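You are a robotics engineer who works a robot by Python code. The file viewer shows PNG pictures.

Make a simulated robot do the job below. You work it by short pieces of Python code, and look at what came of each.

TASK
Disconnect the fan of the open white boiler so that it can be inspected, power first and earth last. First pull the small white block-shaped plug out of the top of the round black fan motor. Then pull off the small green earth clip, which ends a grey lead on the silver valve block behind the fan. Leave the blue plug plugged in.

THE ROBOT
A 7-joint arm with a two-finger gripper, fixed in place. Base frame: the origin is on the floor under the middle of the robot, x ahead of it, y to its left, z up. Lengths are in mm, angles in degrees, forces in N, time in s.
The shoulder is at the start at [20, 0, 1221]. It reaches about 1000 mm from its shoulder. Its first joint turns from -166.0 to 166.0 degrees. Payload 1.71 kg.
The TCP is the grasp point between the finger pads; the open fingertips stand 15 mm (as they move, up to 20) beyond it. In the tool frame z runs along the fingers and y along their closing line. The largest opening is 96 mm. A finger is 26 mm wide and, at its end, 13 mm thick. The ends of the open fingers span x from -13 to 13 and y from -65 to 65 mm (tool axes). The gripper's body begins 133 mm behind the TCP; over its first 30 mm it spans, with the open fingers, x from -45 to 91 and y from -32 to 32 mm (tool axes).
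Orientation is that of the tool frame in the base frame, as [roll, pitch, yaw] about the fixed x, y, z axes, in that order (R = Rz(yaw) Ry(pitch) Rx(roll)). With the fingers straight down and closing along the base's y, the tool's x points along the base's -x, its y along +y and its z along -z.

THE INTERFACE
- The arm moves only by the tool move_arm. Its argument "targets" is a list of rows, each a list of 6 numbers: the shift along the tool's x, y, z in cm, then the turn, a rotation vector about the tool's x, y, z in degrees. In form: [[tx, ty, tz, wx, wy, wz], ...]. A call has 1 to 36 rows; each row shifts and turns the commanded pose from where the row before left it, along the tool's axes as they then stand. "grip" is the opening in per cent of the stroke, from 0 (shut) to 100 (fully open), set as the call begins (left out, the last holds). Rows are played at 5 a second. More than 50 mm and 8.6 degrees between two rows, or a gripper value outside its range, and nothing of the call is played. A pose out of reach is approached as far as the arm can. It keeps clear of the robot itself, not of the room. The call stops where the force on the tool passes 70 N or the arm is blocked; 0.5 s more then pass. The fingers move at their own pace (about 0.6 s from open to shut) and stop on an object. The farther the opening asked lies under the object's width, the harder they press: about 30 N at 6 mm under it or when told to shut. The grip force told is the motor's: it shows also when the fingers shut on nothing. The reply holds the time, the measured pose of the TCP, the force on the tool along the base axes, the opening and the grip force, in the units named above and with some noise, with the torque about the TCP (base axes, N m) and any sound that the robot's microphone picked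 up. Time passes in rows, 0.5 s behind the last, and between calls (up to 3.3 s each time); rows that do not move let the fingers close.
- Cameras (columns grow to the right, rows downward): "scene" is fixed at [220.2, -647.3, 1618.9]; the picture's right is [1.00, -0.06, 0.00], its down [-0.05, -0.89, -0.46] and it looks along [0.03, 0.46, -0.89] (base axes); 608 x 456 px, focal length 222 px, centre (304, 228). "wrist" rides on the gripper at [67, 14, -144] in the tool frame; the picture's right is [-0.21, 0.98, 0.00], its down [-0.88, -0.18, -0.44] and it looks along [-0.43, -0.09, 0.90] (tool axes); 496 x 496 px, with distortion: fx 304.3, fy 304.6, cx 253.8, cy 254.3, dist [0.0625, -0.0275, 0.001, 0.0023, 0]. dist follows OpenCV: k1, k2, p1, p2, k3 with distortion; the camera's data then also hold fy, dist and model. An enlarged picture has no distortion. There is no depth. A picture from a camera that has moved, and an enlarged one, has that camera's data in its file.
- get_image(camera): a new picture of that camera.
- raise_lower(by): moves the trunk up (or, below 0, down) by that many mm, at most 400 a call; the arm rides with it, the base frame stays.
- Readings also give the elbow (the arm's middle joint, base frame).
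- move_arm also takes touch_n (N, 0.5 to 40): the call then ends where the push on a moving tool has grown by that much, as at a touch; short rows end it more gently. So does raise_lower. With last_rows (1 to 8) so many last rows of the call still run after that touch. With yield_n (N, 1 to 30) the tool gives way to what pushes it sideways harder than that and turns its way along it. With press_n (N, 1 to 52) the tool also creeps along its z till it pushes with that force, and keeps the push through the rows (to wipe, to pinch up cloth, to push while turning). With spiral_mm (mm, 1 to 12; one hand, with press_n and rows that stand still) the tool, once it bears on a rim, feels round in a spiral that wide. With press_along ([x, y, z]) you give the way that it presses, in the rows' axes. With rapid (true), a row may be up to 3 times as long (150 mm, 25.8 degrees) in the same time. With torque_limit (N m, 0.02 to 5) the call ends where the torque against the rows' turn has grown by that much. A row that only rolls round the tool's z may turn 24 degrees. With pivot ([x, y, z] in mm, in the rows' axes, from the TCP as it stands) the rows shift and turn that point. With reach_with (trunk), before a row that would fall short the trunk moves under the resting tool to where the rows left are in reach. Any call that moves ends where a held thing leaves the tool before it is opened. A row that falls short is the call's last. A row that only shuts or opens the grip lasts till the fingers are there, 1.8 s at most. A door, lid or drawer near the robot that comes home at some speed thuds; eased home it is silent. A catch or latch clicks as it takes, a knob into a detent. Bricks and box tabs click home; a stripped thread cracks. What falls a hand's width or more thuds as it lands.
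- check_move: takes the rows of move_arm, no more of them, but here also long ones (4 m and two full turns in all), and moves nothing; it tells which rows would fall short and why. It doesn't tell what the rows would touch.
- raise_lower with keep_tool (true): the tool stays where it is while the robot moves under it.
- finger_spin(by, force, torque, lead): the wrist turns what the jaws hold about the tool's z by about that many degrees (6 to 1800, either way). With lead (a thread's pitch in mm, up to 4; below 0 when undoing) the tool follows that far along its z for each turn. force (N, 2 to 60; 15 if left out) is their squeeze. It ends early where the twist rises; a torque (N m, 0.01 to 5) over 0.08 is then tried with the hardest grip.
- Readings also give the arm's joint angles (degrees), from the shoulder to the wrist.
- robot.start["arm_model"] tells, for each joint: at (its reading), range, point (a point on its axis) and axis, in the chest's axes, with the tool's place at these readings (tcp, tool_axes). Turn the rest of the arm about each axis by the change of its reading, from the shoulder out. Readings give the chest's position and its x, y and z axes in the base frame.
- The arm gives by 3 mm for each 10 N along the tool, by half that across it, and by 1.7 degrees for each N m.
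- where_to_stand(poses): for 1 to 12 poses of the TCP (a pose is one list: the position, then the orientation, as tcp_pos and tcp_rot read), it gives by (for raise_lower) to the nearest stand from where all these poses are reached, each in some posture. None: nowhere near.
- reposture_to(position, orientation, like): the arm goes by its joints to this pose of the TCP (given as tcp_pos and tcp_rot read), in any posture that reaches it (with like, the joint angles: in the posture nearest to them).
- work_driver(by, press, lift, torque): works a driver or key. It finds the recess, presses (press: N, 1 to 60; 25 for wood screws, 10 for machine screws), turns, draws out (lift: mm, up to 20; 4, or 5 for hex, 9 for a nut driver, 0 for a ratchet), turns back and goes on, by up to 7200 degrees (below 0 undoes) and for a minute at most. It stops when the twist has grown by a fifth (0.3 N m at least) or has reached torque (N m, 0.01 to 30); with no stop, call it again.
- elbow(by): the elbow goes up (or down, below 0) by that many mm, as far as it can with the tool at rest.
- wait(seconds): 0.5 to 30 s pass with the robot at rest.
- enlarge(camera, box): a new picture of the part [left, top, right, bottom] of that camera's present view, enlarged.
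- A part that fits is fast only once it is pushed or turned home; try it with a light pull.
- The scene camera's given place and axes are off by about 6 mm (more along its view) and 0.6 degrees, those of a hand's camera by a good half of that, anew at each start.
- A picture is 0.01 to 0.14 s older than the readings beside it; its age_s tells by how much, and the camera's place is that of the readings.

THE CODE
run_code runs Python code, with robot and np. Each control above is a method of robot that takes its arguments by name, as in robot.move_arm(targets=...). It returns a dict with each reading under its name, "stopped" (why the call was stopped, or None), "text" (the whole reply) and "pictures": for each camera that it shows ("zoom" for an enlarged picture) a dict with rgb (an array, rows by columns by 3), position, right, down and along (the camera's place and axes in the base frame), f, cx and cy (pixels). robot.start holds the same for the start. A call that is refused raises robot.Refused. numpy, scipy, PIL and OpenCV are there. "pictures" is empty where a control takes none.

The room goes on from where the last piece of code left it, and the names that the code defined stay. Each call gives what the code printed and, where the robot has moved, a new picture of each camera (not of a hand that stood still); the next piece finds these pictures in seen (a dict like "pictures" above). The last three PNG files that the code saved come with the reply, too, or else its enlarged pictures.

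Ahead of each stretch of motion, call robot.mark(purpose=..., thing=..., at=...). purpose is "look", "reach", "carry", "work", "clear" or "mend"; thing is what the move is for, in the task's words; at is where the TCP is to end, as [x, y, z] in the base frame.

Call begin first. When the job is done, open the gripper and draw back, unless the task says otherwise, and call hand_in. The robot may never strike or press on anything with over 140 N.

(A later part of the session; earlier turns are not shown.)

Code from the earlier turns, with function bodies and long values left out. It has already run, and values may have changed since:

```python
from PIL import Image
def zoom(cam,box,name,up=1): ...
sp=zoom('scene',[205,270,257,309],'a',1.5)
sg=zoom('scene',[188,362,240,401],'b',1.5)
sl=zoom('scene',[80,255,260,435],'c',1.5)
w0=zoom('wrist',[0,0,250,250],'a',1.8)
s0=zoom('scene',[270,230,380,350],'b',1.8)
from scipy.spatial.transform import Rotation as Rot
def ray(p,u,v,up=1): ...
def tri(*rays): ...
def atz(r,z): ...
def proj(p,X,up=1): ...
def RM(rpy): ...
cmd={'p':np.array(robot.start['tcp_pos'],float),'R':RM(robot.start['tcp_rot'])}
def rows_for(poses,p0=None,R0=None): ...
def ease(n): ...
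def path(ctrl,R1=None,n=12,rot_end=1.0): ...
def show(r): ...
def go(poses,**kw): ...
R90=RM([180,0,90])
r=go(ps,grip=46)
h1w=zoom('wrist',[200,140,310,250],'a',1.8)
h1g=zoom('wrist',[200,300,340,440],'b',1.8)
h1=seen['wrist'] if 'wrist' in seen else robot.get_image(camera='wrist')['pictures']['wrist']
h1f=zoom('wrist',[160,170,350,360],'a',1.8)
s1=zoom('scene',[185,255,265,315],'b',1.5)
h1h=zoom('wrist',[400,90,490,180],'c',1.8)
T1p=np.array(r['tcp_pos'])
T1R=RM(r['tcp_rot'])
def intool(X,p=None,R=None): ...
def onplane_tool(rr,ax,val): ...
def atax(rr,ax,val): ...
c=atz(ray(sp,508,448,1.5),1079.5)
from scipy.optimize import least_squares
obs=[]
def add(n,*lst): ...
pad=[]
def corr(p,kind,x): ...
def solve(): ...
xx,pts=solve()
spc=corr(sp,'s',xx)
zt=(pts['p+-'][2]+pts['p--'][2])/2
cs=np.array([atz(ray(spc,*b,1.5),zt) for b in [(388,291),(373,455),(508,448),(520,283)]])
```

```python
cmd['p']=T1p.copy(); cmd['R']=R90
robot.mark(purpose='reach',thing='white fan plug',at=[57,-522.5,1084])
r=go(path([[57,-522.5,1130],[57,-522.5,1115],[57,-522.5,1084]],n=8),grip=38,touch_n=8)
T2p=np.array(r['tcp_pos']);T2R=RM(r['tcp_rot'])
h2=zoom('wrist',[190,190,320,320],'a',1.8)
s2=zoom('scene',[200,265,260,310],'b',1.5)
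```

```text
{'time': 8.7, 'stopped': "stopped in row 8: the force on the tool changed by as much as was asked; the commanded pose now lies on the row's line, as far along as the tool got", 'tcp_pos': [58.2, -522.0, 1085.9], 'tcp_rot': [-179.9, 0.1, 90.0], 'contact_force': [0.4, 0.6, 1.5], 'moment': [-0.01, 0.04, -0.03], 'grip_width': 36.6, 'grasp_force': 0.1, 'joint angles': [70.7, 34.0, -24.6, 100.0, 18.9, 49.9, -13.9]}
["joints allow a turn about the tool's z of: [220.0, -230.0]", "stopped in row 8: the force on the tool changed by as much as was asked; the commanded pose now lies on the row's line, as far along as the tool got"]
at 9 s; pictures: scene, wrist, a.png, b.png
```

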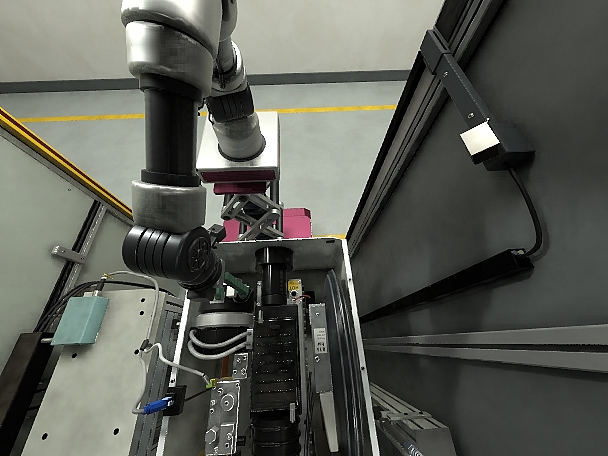

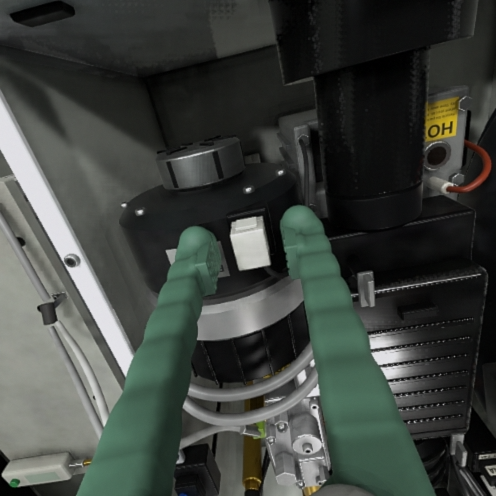

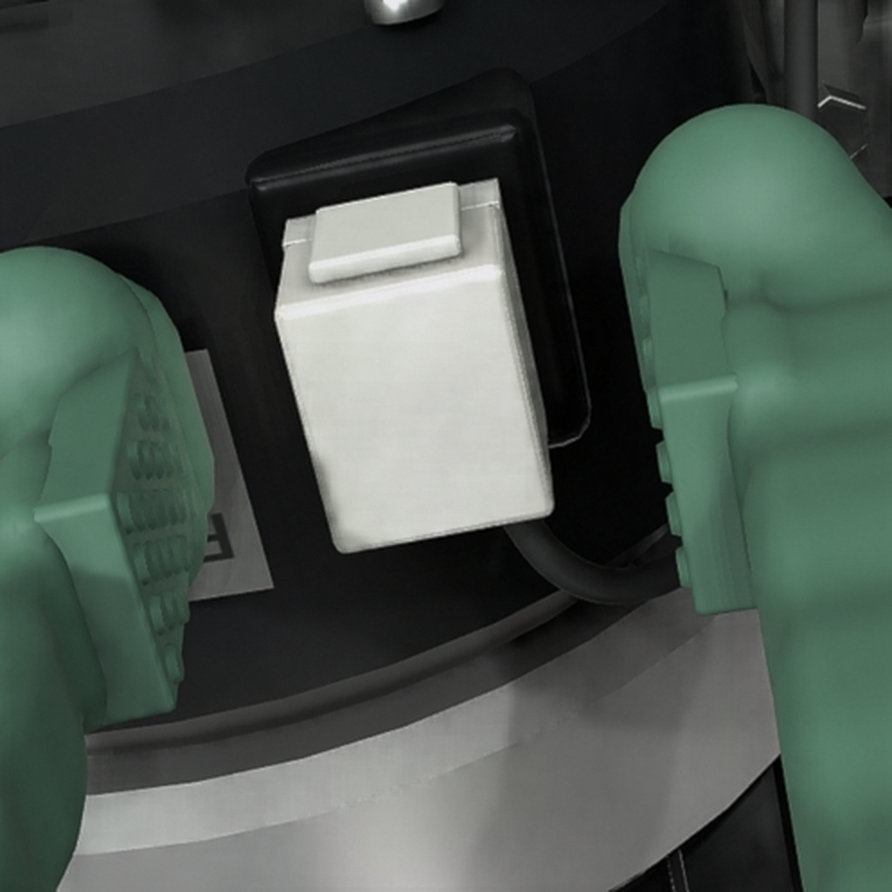

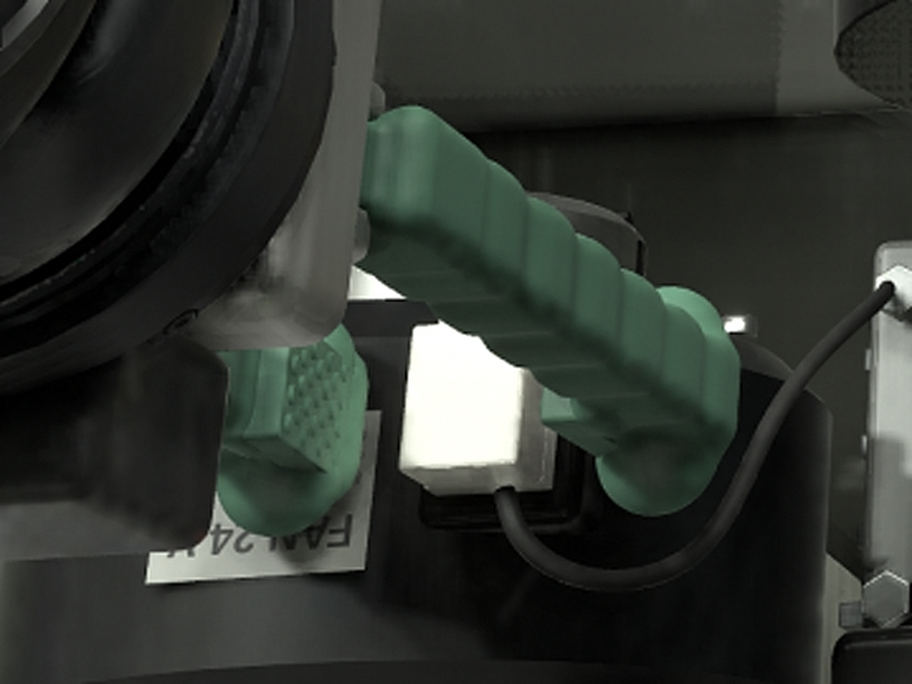

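```python
print(r['text'])
add('p+-',('w',h2,(277,316),1.8)); add('p--',('w',h2,(340,553),1.8)); 
add('p-+',('w',h2,(553,514),1.8),('s',sp,(508,448),1.5)); add('p++',('w',h2,(501,270),1.8),('s',sp,(520,283),1.5))
add('l++',('w',h2,(207,349),1.8)); add('l-+',('w',h2,(273,588),1.8))
for a,sx,sy in [((108,497),1,-1),((173,708),-1,-1),((665,387),1,1),((697,612),-1,1)]:
    pad.append(('w',h2,np.array(a,float),1.8,sx,sy,-1,T2p,T2R,36.6))
pad.append(('w',h2,np.array((138,348),float),1.8,1,-1,1,T2p,T2R,36.6))
pad.append(('w',h2,np.array((650,250),float),1.8,1,1,1,T2p,T2R,36.6))
for a,sx,e in [((279,436),-1,-1),((326,473),-1,1)]:
    pad.append(('s',s2,np.array(a,float),1.5,sx,-1,e,T2p,T2R,36.6))
xx,pts=solve()
for k,v in pts.items(): print(k,v,intool(v,T2p,T2R))
h2c=corr(h2,'w',xx); s2c=corr(s2,'s',xx)
for a,b in [((160,300),(368,365)),((213,485),(357,470))]:
    X,e=tri(ray(h2c,*a,1.8),ray(s2c,*b,1.5)); print(X,e,intool(X,T2p,T2R))
print('socket top', tri(ray(h2c,580,437,1.8),ray(corr(sp,'s',xx),583,507,1.5)),tri(ray(h2c,515,133,1.8),ray(corr(sp,'s',xx),590,290,1.5)))
print('plug bottom', tri(ray(h2c,497,180,1.8),ray(corr(sp,'s',xx),562,308,1.5)))
q=zoom('scene',[208,282,238,305],'a',1.5)
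q=zoom('wrist',[160,215,243,298],'b',1.8)
```

```text
time: 8.7
tcp_pos: [58.2, -522.0, 1085.9]
tcp_rot: [-179.9, 0.1, 90.0]
contact_force: [0.4, 0.6, 1.5]
moment: [-0.01, 0.04, -0.03]
grip_width: 36.6
grasp_force: 0.1
joint angles: [70.7, 34.0, -24.6, 100.0, 18.9, 49.9, -13.9]
elbow: [91.0, -244.2, 1536.8]
joints allow a turn about the tool's z of: [220.0, -230.0]
trunk travel left (down, up): [-300.0, 85.0]
chest position: [19.8, -0.8, 1220.7]
chest axes: [[0.9999, 0.0, -0.0165], [0.0, 1.0, -0.0001], [0.0165, 0.0001, 0.9999]]
stopped in row 8: the force on the tool changed by as much as was asked; the commanded pose now lies on the row's line, as far along as the tool got
cost 94.51285312181398 cam [-0.44 -3.35 -0.53 -0.01  0.68 -0.06 -2.75 -2.11  8.71  0.21  0.56 -0.55] pad [ 9.06 -0.99 11.69  1.13]
c-+ [  32.1 -709.6 1058.2] [-187.6  -26.1   28.1]
c-- [  21.5 -709.2 1058.1] [-187.2  -36.7   28.2]
corner [ 337.6 -402.6 1079.4] [119.4 279.4   5.8]
glass [ 204.7 -517.4  982.4] [  4.8 146.7 103.2]
hex [  46.1 -720.3 1043.1] [-198.2  -12.    43.2]
hexH [ 221.7 -485.   982. ] [ 37.2 163.7 103.5]
l++ [  40.3 -519.6 1061.6] [  2.4 -17.9  24.3]
l+- [   6.1 -519.7 1059.7] [  2.3 -52.1  26.3]
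l-+ [  40.4 -544.  1061.7] [-22.  -17.8  24.3]
p++ [  67.2 -510.7 1078.8] [11.3  9.   7.1]
p+- [  49.6 -510.9 1078.9] [11.1 -8.6  7. ]
p-+ [  67.4 -532.5 1078.7] [-10.5   9.2   7.2]
p-- [  49.6 -532.5 1078.5] [-10.5  -8.6   7.4]
plate screw [ 260.8 -579.9 1044.6] [-57.8 202.7  41. ]
rimscrew [ 342.  -509.1 1078.8] [ 12.9 283.8   6.6]
rs1 [ -41.  -509.6 1075.2] [ 12.4 -99.2  10.9]
rs2 [ -40.2 -691.3 1077.1] [-169.3  -98.4    9.3]
screw [  62.2 -496.9 1042.6] [25.2  4.1 43.2]
[  38.3 -512.9 1064.7] [0.1, 0.1] [  9.1 -19.9  21.2]
[  39.  -529.7 1067.1] [0.2, 0.2] [ -7.7 -19.2  18.8]
socket top (array([  71.3, -536.8, 1056.7]), [0.7, 0.7]) (array([  70.4, -507. , 1057.1]), [0.3, 0.3])
plug bottom (array([  67.9, -510. , 1060.2]), [0.1, 0.1])
at 9 s; pictures: a.png, b.png
```

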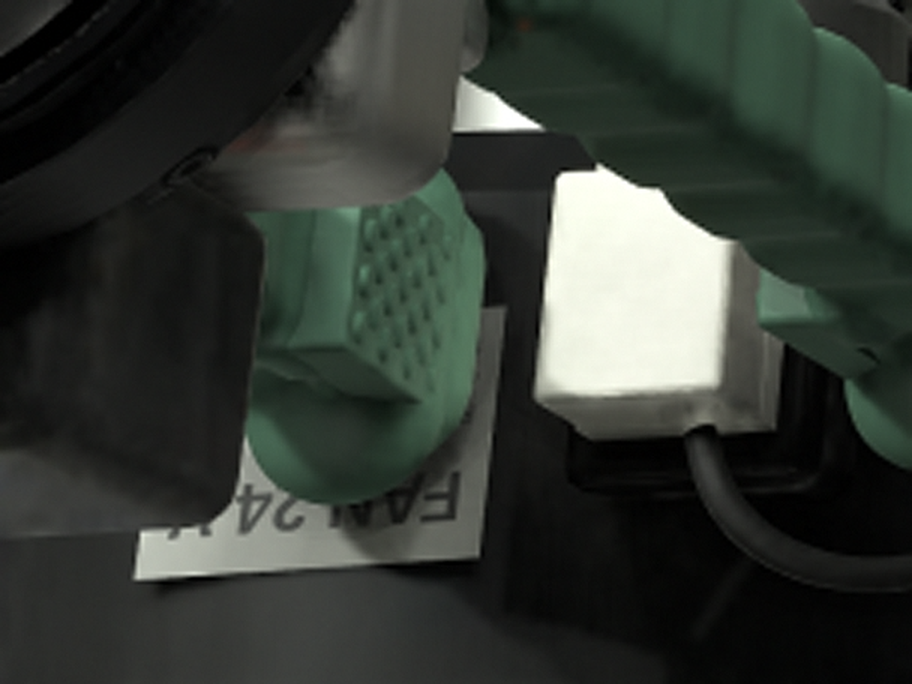

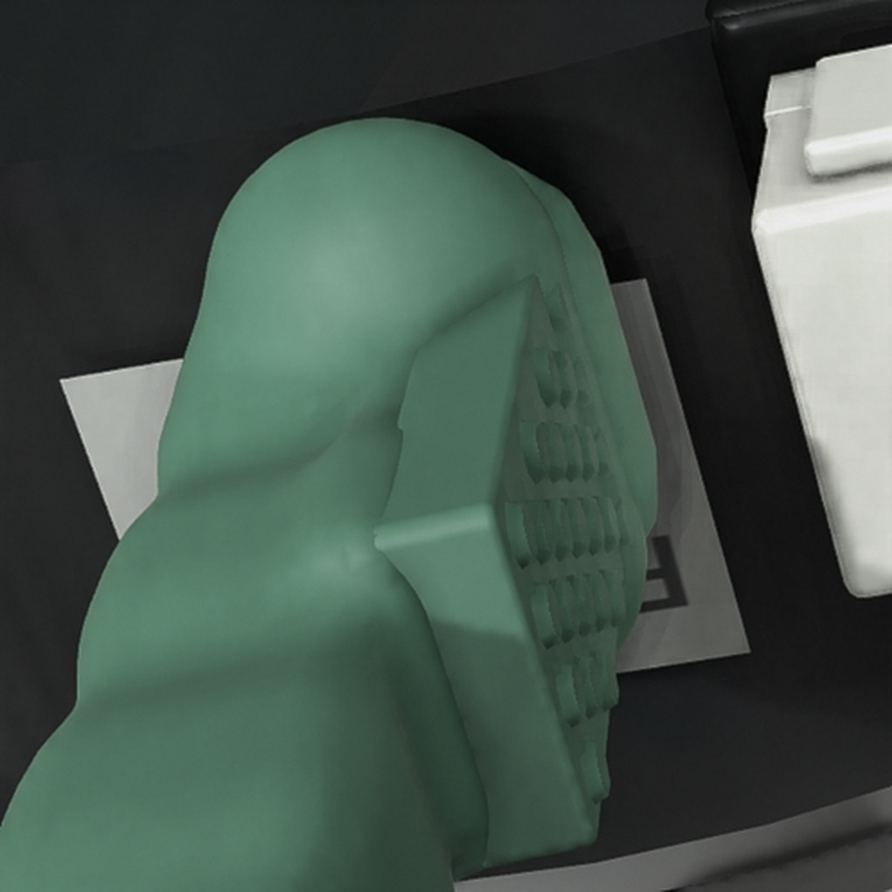

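```python
robot.mark(purpose='reach',thing='white fan plug',at=[58.4,-521.8,1086])
cmd['R']=R90
r=go([(np.array([58.4,-521.8,1086.0]),R90)]*4,grip=0)
h3=zoom('wrist',[190,190,320,320],'a',1.8)
s3=zoom('scene',[200,265,260,310],'b',1.5)
```

```text
{'time': 10.1, 'stopped': None, 'tcp_pos': [59.5, -522.5, 1086.1], 'tcp_rot': [-179.7, 0.2, 90.0], 'contact_force': [1.0, 0.2, 0.0], 'moment': [0.05, -0.01, 0.02], 'grip_width': 18.1, 'grasp_force': 29.7, 'joint angles': [70.6, 34.0, -24.7, 100.0, 18.9, 49.9, -13.8]}
['mean force: [0.43, 0.43, -0.07]', "joints allow a turn about the tool's z of: [220.0, -230.0]"]
at 10 s; pictures: scene, wrist, a.png, b.png
```

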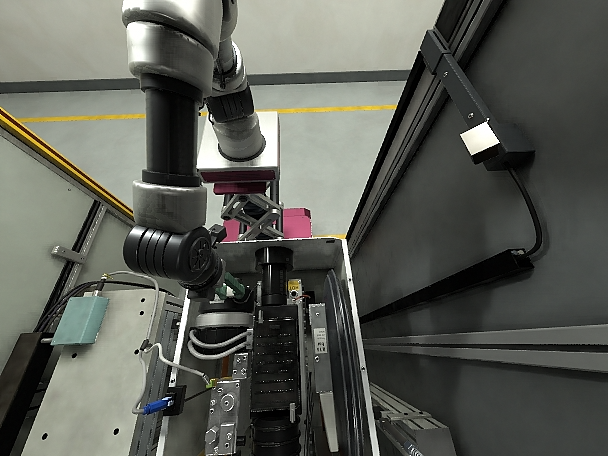

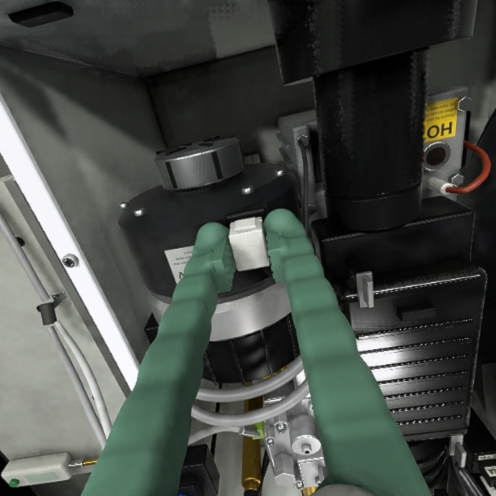

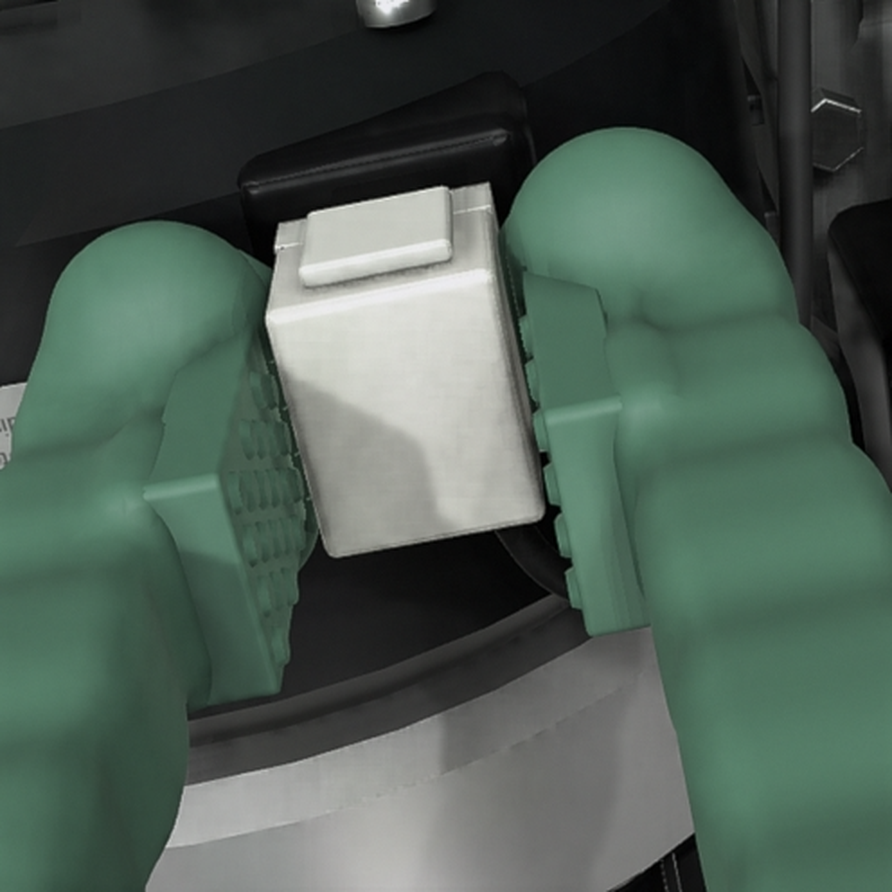

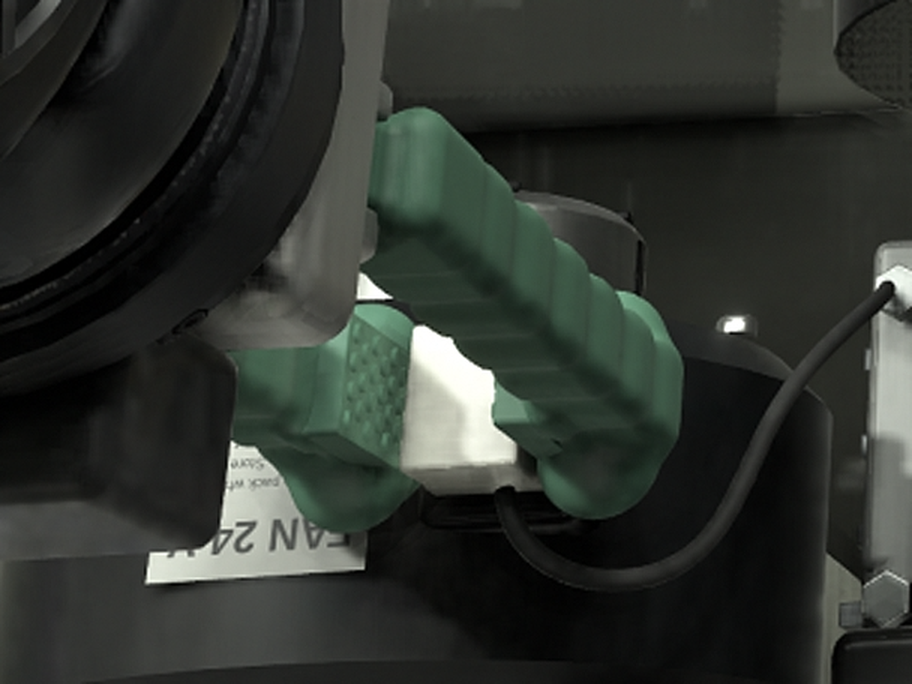

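```python
robot.mark(purpose='work',thing='white fan plug',at=[59,-522,1110])
r=go(path([cmd['p']+[0,0,24]],n=8),touch_n=35)
T4p=np.array(r['tcp_pos']);T4R=RM(r['tcp_rot'])
h4=zoom('wrist',[180,170,340,330],'a',1.8)
s4=zoom('scene',[195,262,275,322],'b',1.5)
```

```text
{'time': 12.1, 'stopped': None, 'tcp_pos': [59.3, -522.8, 1111.0], 'tcp_rot': [-179.7, 0.1, 90.0], 'contact_force': [1.3, 2.0, -2.9], 'moment': [0.03, 0.01, -0.01], 'grip_width': 18.1, 'grasp_force': 29.6, 'joint angles': [69.9, 32.2, -25.6, 98.6, 17.7, 53.2, -12.9]}
["joints allow a turn about the tool's z of: [220.0, -230.0]", 'heard: pop']
at 12 s; pictures: scene, wrist, a.png, b.png
```

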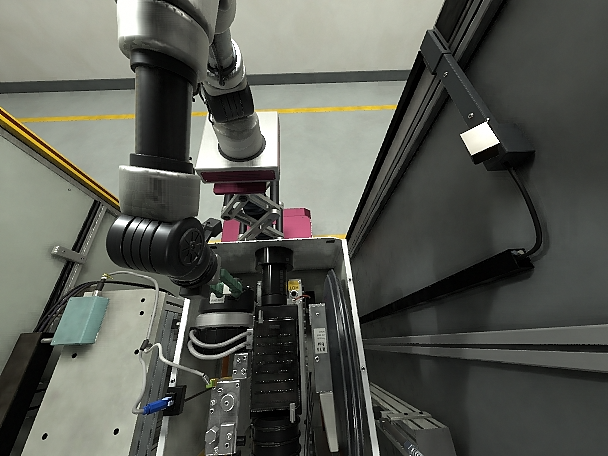

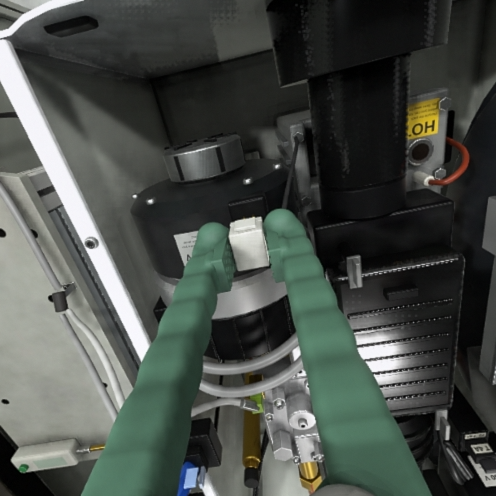

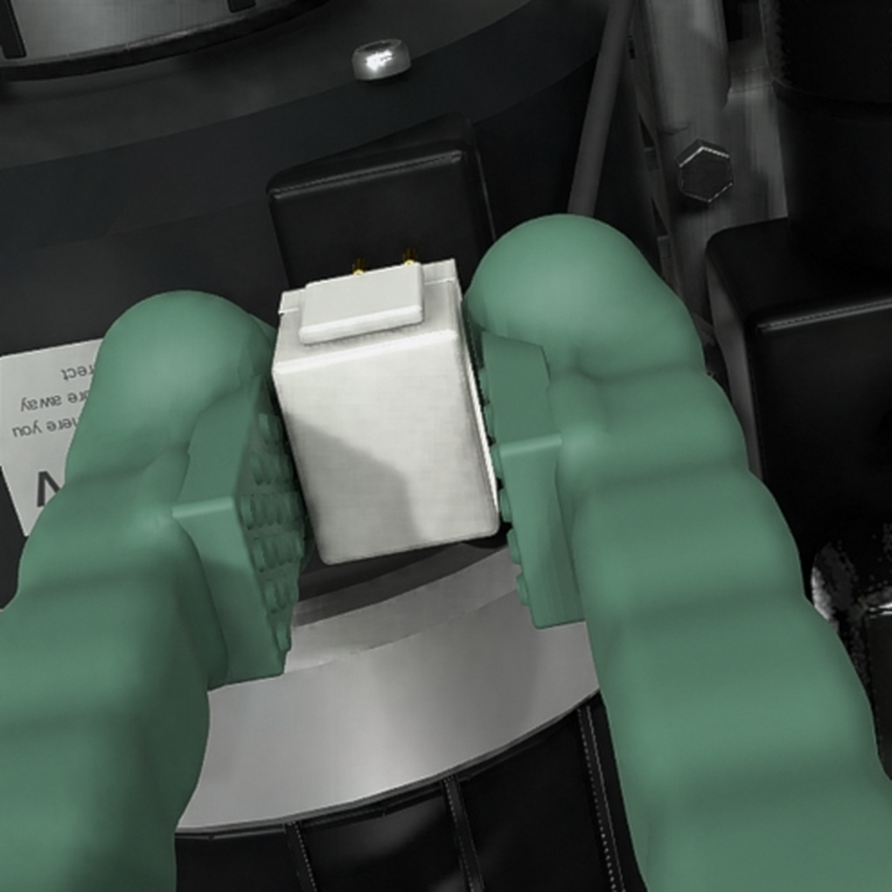

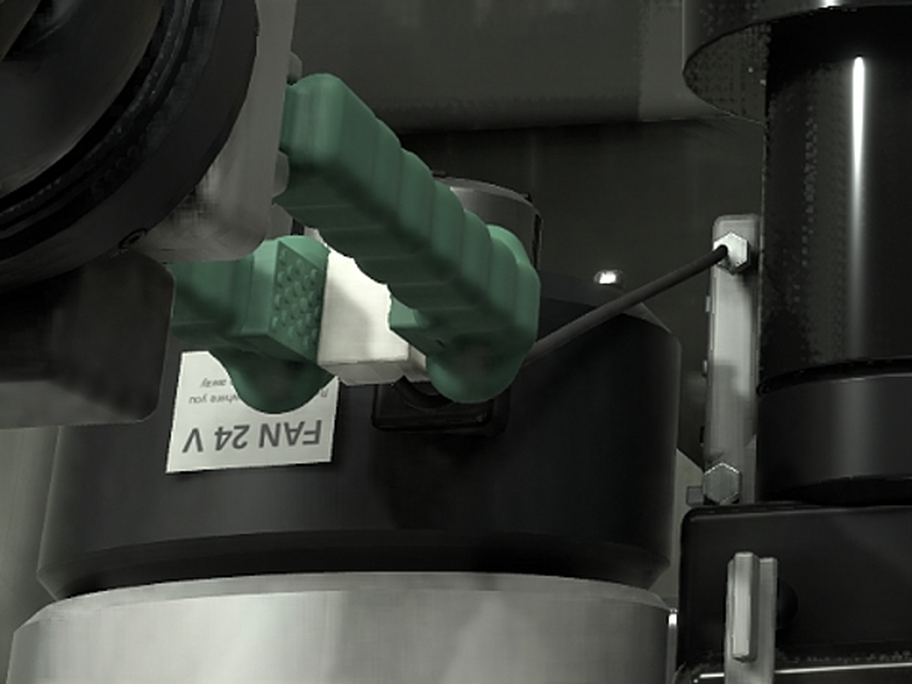

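```python
h4full=seen['wrist']
h4r=zoom('wrist',[255,100,455,300],'a',2)
s4r=zoom('scene',[232,265,312,325],'b',1.7)
h4s=zoom('wrist',[280,180,420,320],'c',2)
for nm,p in (('a',h4r),('b',s4r),('c',h4s)):
    im=np.array(Image.open(nm+'.png')).astype(float)/255
    Image.fromarray((im**0.55*255).astype(np.uint8)).save(nm+'.png')
```

```text
at 12 s; pictures: a.png, b.png, c.png
```

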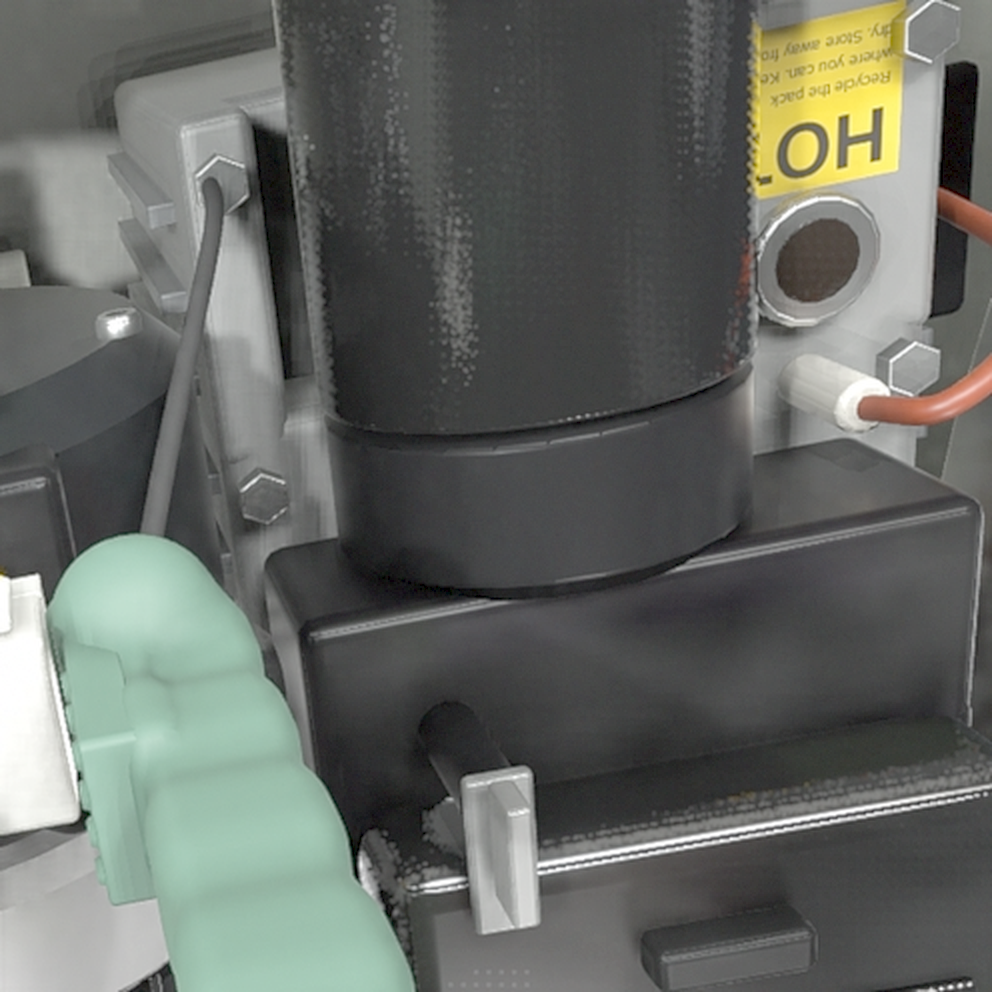

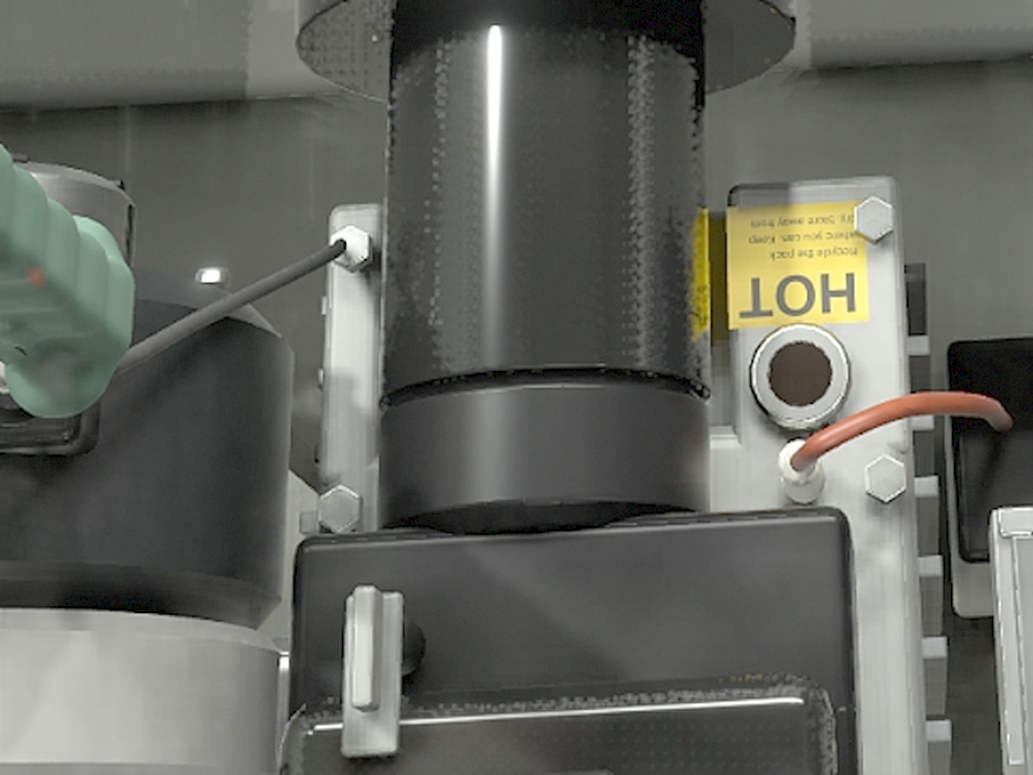

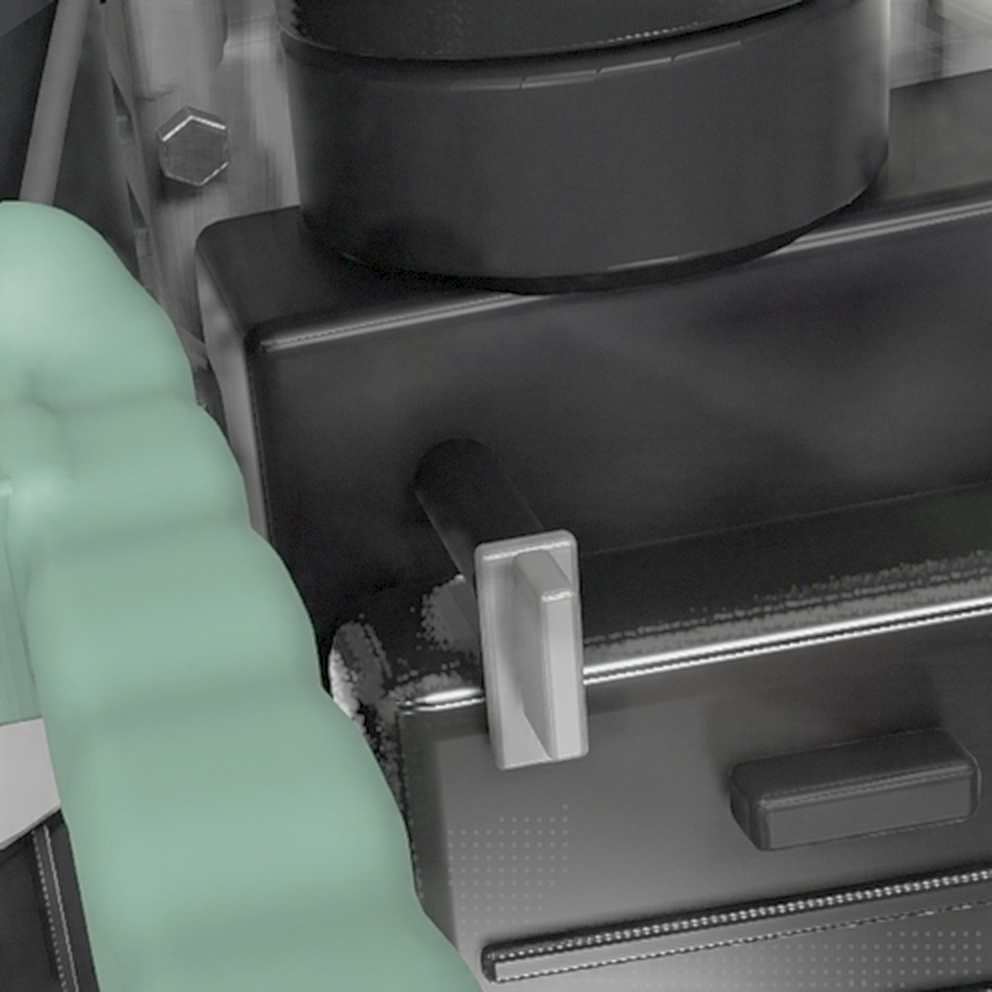

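```python
A=corr(h4r,'w',xx);B=corr(s4r,'s',xx)
for n,a,b in [('anchor hex',(222,184),(351,248)),('hex2',(264,497),(340,509)),('box corner -x',(305,632),(299,541)),('box corner +x',(978,503),(846,510)),('latch -y-x',(479,933),(343,756)),('latch +y+x',(532,768),(402,594)),('latch top',(518,812),(364,590)),('lid corner',(410,890),(312,730)),('motor screw',(117,323),(210,276)),('glass',(818,260),(800,374)),('HX corner',(182,124),(331,209))]:
    print(n,tri(ray(A,*a,2),ray(B,*b,1.7)))
print('post base',atz(ray(A,450,722,2),1030))
# motor silhouette from scene: right and left edge
for z in (980,990,1000,1010): print(z,atz(ray(B,292,400,1.7),z),atz(ray(corr(s4,'s',xx),45,540,1.5),z))
print('flue',[atz(ray(B,382,450,1.7),z) for z in (1000,1010)],[atz(ray(B,710,450,1.7),z) for z in (1000,1010)])
```

```text
anchor hex (array([ 107.4, -485.9,  982.9]), [0.8, 0.8])
hex2 (array([ 107.5, -540.5,  984.3]), [0.7, 0.7])
box corner -x (array([ 106.5, -552.1, 1022.2]), [0.5, 0.5])
box corner +x (array([ 213.4, -552. , 1021.3]), [0.6, 0.6])
latch -y-x (array([ 122.5, -593.9, 1054.5]), [0.0, 0.0])
latch +y+x (array([ 132.1, -566.9, 1053.9]), [0.0, 0.0])
latch top (array([ 126.8, -567.4, 1064.6]), [0.1, 0.1])
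lid corner (array([ 114.8, -588.8, 1046.5]), [0.7, 0.7])
motor screw (array([  84.8, -498.3, 1016.9]), [0.6, 0.6])
glass (array([ 204.7, -518.1,  984.9]), [0.4, 0.4])
HX corner (array([ 102.3, -475.9,  979.1]), [0.4, 0.4])
post base [ 126.3 -569.4 1030. ]
980 [  96.2 -516.5  980. ] [ -50.8 -543.8  980. ]
990 [  98.1 -518.5  990. ] [ -46.6 -545.3  990. ]
1000 [ 100.  -520.5 1000. ] [ -42.3 -546.9 1000. ]
1010 [ 102.  -522.4 1010. ] [ -38.1 -548.4 1010. ]
flue [array([ 118.9, -531.5, 1000. ]), array([ 120.5, -533.3, 1010. ])] [array([ 186.2, -535.1, 1000. ]), array([ 186.7, -536.8, 1010. ])]
at 12 s; pictures: none, as the robot has not moved
```

```python
h4g=zoom('wrist',[215,360,298,443],'a',2)
s4g=zoom('scene',[196,370,226,393],'b',1.6)
s4b=zoom('scene',[120,335,230,425],'c',1.7)
```

```text
at 12 s; pictures: a.png, b.png, c.png
```

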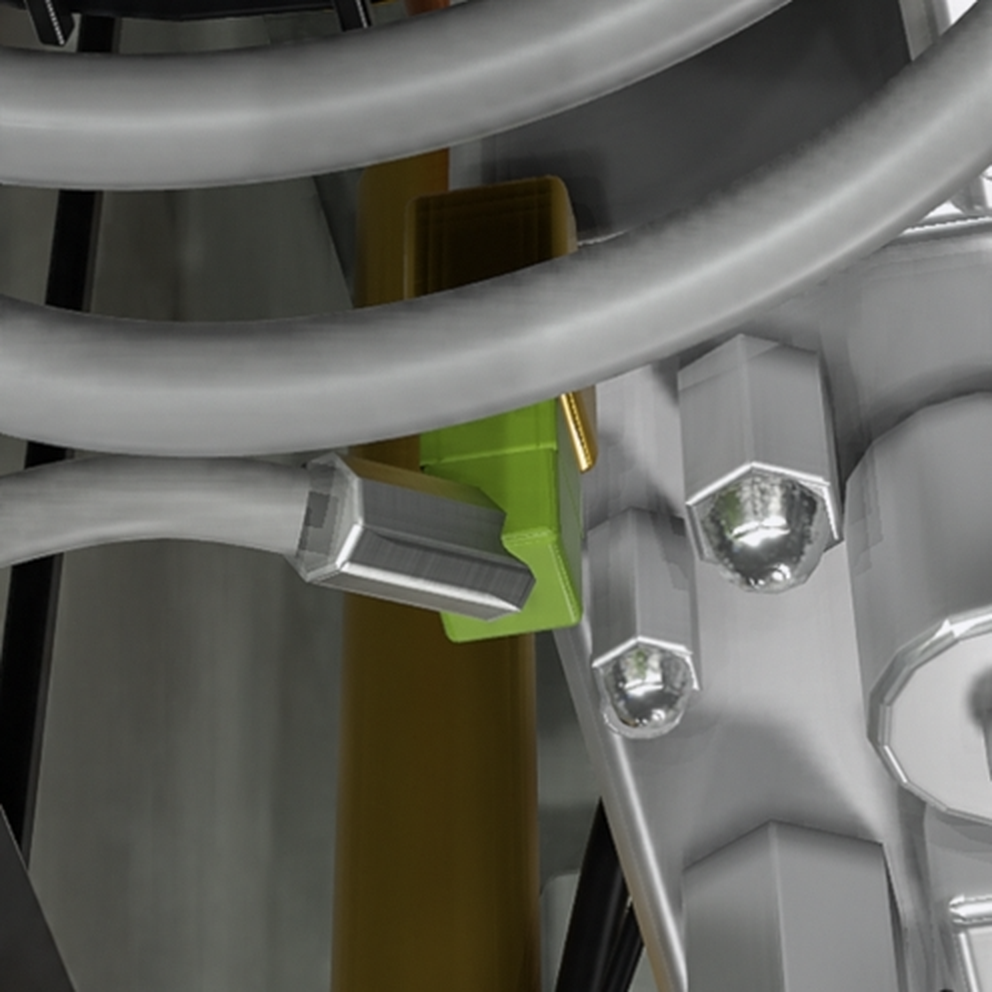

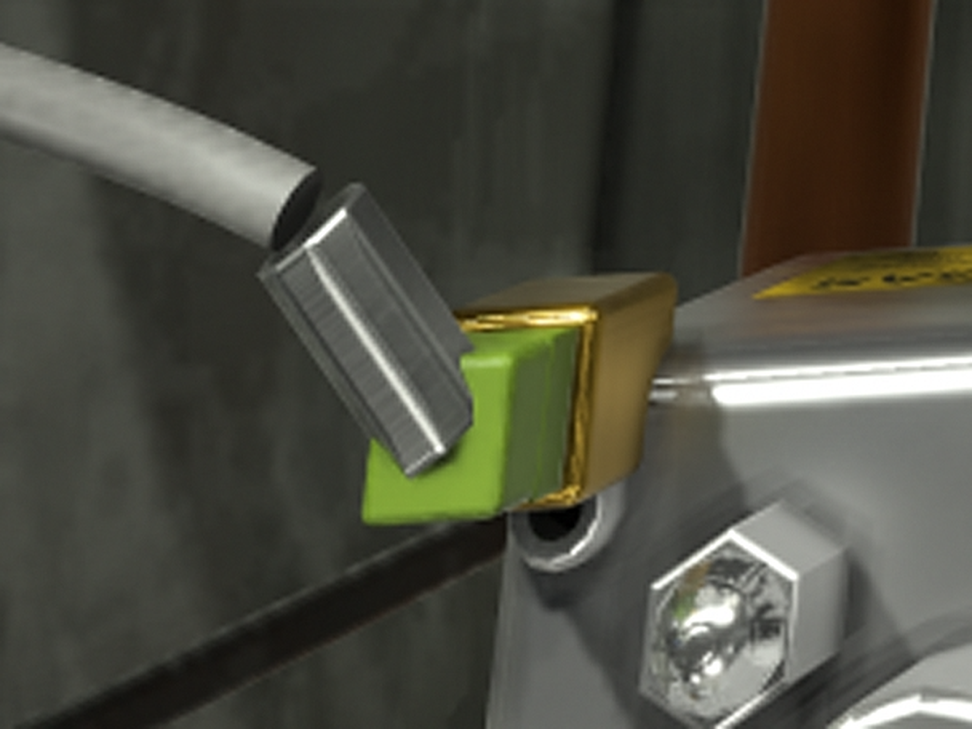

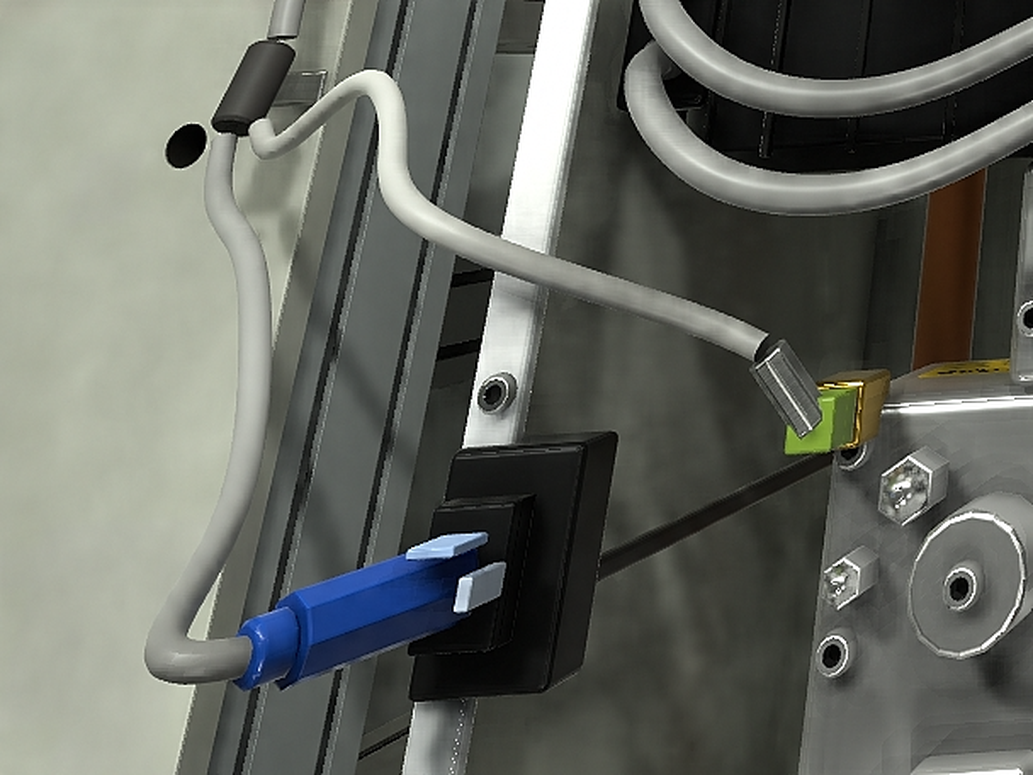

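```python
A=corr(h4g,'w',xx);B=corr(s4g,'s',xx)
for n,a,b in [('clip --',(450,641),(363,521)),('clip -+',(581,622),(497,517)),('clip ++',(558,533),(512,358)),('step ++',(557,449),(556,333)),('brass -+',(590,468),(578,503)),('brass bottom ++',(562,180),(675,278)),('ferrule low',(520,608),(443,452)),('ferrule up',(340,566),(310,245)),('ferrule up2',(360,525),(345,208)),('hex',(762,515),(722,628))]:
    print(n,tri(ray(A,*a,2),ray(B,*b,1.6)))
C=corr(s4b,'s',xx); H=corr(h1,'w',xx); G=corr(h1g,'w',xx)
print('blue top',tri(ray(C,245,660,1.7),ray(H,200,487)))
print('blue socket corner',tri(ray(C,457,452,1.7),ray(G,75,716,1.8)),tri(ray(C,583,447,1.7),ray(G,256,690,1.8)))
print('junction',tri(ray(C,252,85,1.7),ray(H,93,291)),tri(ray(C,252,85,1.7),ray(corr(h4full,'w',xx),59,301)))
def curve_tri(r1,cam2,poly,up):
    best=None
    poly=np.array(poly,float)
    for a,b in zip(poly[:-1],poly[1:]):
        for t in np.linspace(0,1,20):
            X,e=tri(r1,ray(cam2,*(a+(b-a)*t),up)); 
            o,d=r1; ee=np.linalg.norm(np.cross(X-o,d))
            if best is None or ee<best[1]: best=(X,round(ee,2))
    return best
hose2=[(60,200),(85,280),(180,365),(300,420),(420,437),(550,410),(650,365),(735,320)]
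for b in [(690,165),(750,188),(820,195),(900,182),(980,145)]:
    print('hose',curve_tri(ray(C,*b,1.7),G,hose2,1.8))
lead=[(0,618),(100,590),(200,552),(300,510),(360,500),(440,510)]
for b in [(480,245),(550,268),(620,290),(700,318),(755,342)]:
    print('lead',curve_tri(ray(C,*b,1.7),G,lead,1.8))
for yaw in (0,180):
  for tgt in ([26,-703,1065],[26,-703,1130]):
    print(yaw,tgt,robot.check_move(targets=rows_for([(np.array([110,-520,1100.]),RM([180,0,yaw])),(np.array(tgt,float),RM([180,0,yaw]))]))['text'])
```

```text
clip -- (array([  22.7, -708.7, 1062.1]), [0.3, 0.3])
clip -+ (array([  33.1, -709.1, 1061.8]), [0.3, 0.3])
clip ++ (array([  33.1, -698.6, 1061.9]), [0.1, 0.1])
step ++ (array([  33.7, -697.9, 1054.8]), [0.5, 0.5])
brass -+ (array([  34.3, -710.4, 1046.9]), [0.5, 0.5])
brass bottom ++ (array([  34.9, -697.2, 1029. ]), [0.3, 0.3])
ferrule low (array([  29. , -704.4, 1063.5]), [0.2, 0.2])
ferrule up (array([  18.2, -689.5, 1069.1]), [0.4, 0.4])
ferrule up2 (array([  20.2, -687.2, 1067.6]), [0.3, 0.3])
hex (array([  47.1, -719.5, 1046.6]), [0.3, 0.3])
blue top (array([ -56.8, -728.7, 1126.4]), [0.7, 0.7])
blue socket corner (array([ -46. , -702.3, 1077.6]), [0.1, 0.1]) (array([ -17.5, -702.9, 1077.3]), [0.2, 0.2])
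junction (array([-201.6, -619.8,  934.9]), [0.6, 0.6]) (array([-198.1, -619.8,  940.8]), [0.9, 0.9])
hose (array([  -5. , -647.7, 1073. ]), np.float64(0.16))
hose (array([  12.2, -653.3, 1077.3]), np.float64(0.08))
hose (array([  28.5, -655.8, 1076.2]), np.float64(0.2))
hose (array([  46.7, -654.2, 1073.6]), np.float64(0.05))
hose (array([  64.7, -647.5, 1072.5]), np.float64(0.32))
lead (array([ -42.5, -661.1, 1092.2]), np.float64(0.12))
lead (array([ -28.9, -666.9, 1084.5]), np.float64(0.08))
lead (array([ -16. , -672.8, 1075.1]), np.float64(0.03))
lead (array([-6.0000e-01, -6.8030e+02,  1.0644e+03]), np.float64(0.06))
lead (array([  12.4, -686.1, 1062.2]), np.float64(0.12))
0 [26, -703, 1065] every row is in reach
0 [26, -703, 1130] every row is in reach
180 [26, -703, 1065] every row is in reach
180 [26, -703, 1130] every row is in reach
at 12 s; pictures: scene, wrist
```

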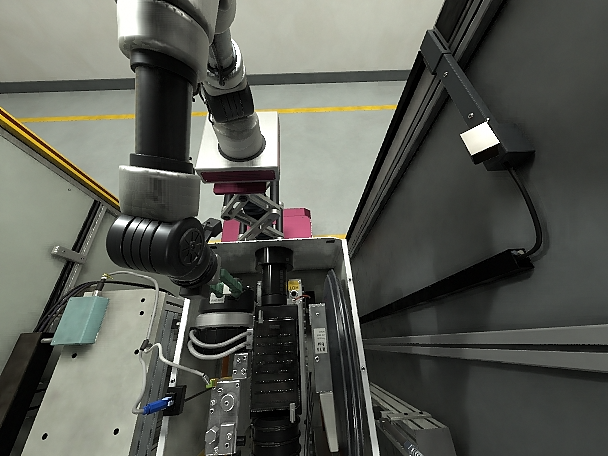

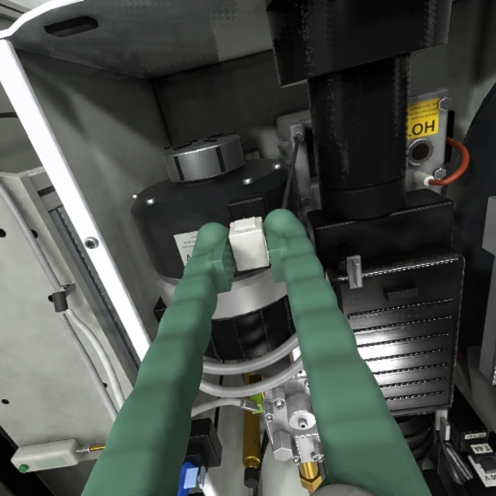

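```python
A=corr(h4r,'w',xx);B=corr(s4r,'s',xx);S4=corr(s4,'s',xx);H4=corr(h4full,'w',xx);HF=corr(h1f,'w',xx)
def fitcirc(rs,pts_,x0):
    def f(c):
        out=[]
        for o,d in rs:
            n=np.array([d[2],-d[0]]);n/=np.linalg.norm(n)
            out.append(abs((c[:2]-o[[0,2]])@n)-c[2])
        for p in pts_: out.append(np.hypot(p[0]-c[0],p[1]-c[1])-c[2])
        return out
    s=least_squares(f,x0);return s.x.round(1),s.fun.round(1)
print('collar',fitcirc([ray(A,335,480,2),ray(A,752,440,2),ray(B,381,450,1.7),ray(B,710,450,1.7)],[],[153,995,33]))
print('pipe',fitcirc([ray(A,300,200,2),ray(A,757,200,2),ray(B,386,250,1.7),ray(B,705,150,1.7)],[],[153,995,33]))
print('motor',fitcirc([ray(A,213,500,2),ray(B,292,400,1.7),ray(S4,45,540,1.5),ray(HF,80,220,1.8),ray(HF,762,130,1.8)],[],[28,992,70]))
for yy in (-500,-510,-520): print(yy,robot.check_move(targets=rows_for([(np.array([108,yy,1030.]),RM([180,0,180]))]))['text'])
```

```text
collar (array([152.2, 995.6,  33.7]), array([-0., -0.,  0.,  0.]))
pipe (array([152. , 995. ,  34.1]), array([ 0.1,  0.1, -0.1, -0.1]))
motor (array([ 28.5, 992.3,  68.8]), array([-0.6,  0. , -0.5,  0.5,  0.6]))
-500 every row is in reach
-510 every row is in reach
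-520 every row is in reach
at 12 s; pictures: scene, wrist
```

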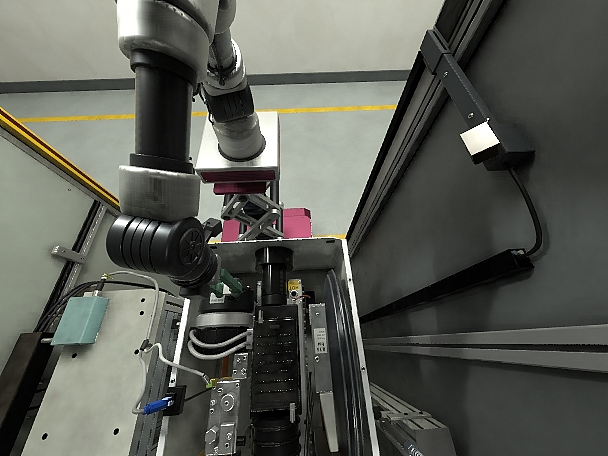

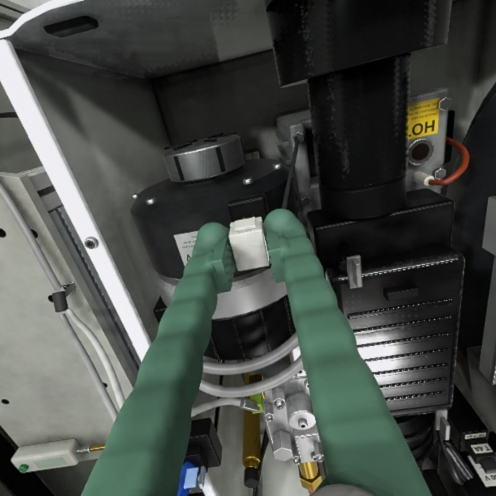

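```python
cmd['p']=T4p.copy(); cmd['R']=R90
R180=RM([180,0,180])
robot.mark(purpose='carry',thing='white fan plug',at=[108.5,-516,1034])
ps=path([[100,-518,1108],[108.5,-516,1098],[108.5,-516,1058]],R180,n=19,rot_end=0.88)
print(np.round([[np.linalg.norm(x[:3])*10,np.linalg.norm(x[3:])] for x in rows_for(ps)],1).T)
r=go(ps)
T5p=np.array(r['tcp_pos']);T5R=RM(r['tcp_rot'])
h5=zoom('wrist',[160,150,350,340],'a',1.8)
s5=zoom('scene',[215,262,295,322],'b',1.5)
```

```text
[[0.6 1.8 3.  4.  4.8 5.6 6.1 6.6 6.8 6.9 6.8 6.6 6.1 5.6 4.8 4.  3.  1.8
  0.6]
 [0.8 2.2 3.5 4.7 5.8 6.7 7.3 7.8 8.2 8.3 8.2 7.8 7.3 6.7 4.7 0.  0.  0.
  0. ]]
{'time': 16.2, 'stopped': None, 'tcp_pos': [107.8, -516.3, 1057.1], 'tcp_rot': [179.9, 0.1, 179.7], 'contact_force': [-0.5, -0.4, -0.3], 'moment': [-0.01, 0.01, 0.02], 'grip_width': 18.1, 'grasp_force': 29.5, 'joint angles': [81.3, 34.2, -2.0, 101.7, 3.1, 44.2, -84.8]}
["joints allow a turn about the tool's z of: [300.0, -140.0]"]
at 16 s; pictures: scene, wrist, a.png, b.png
```

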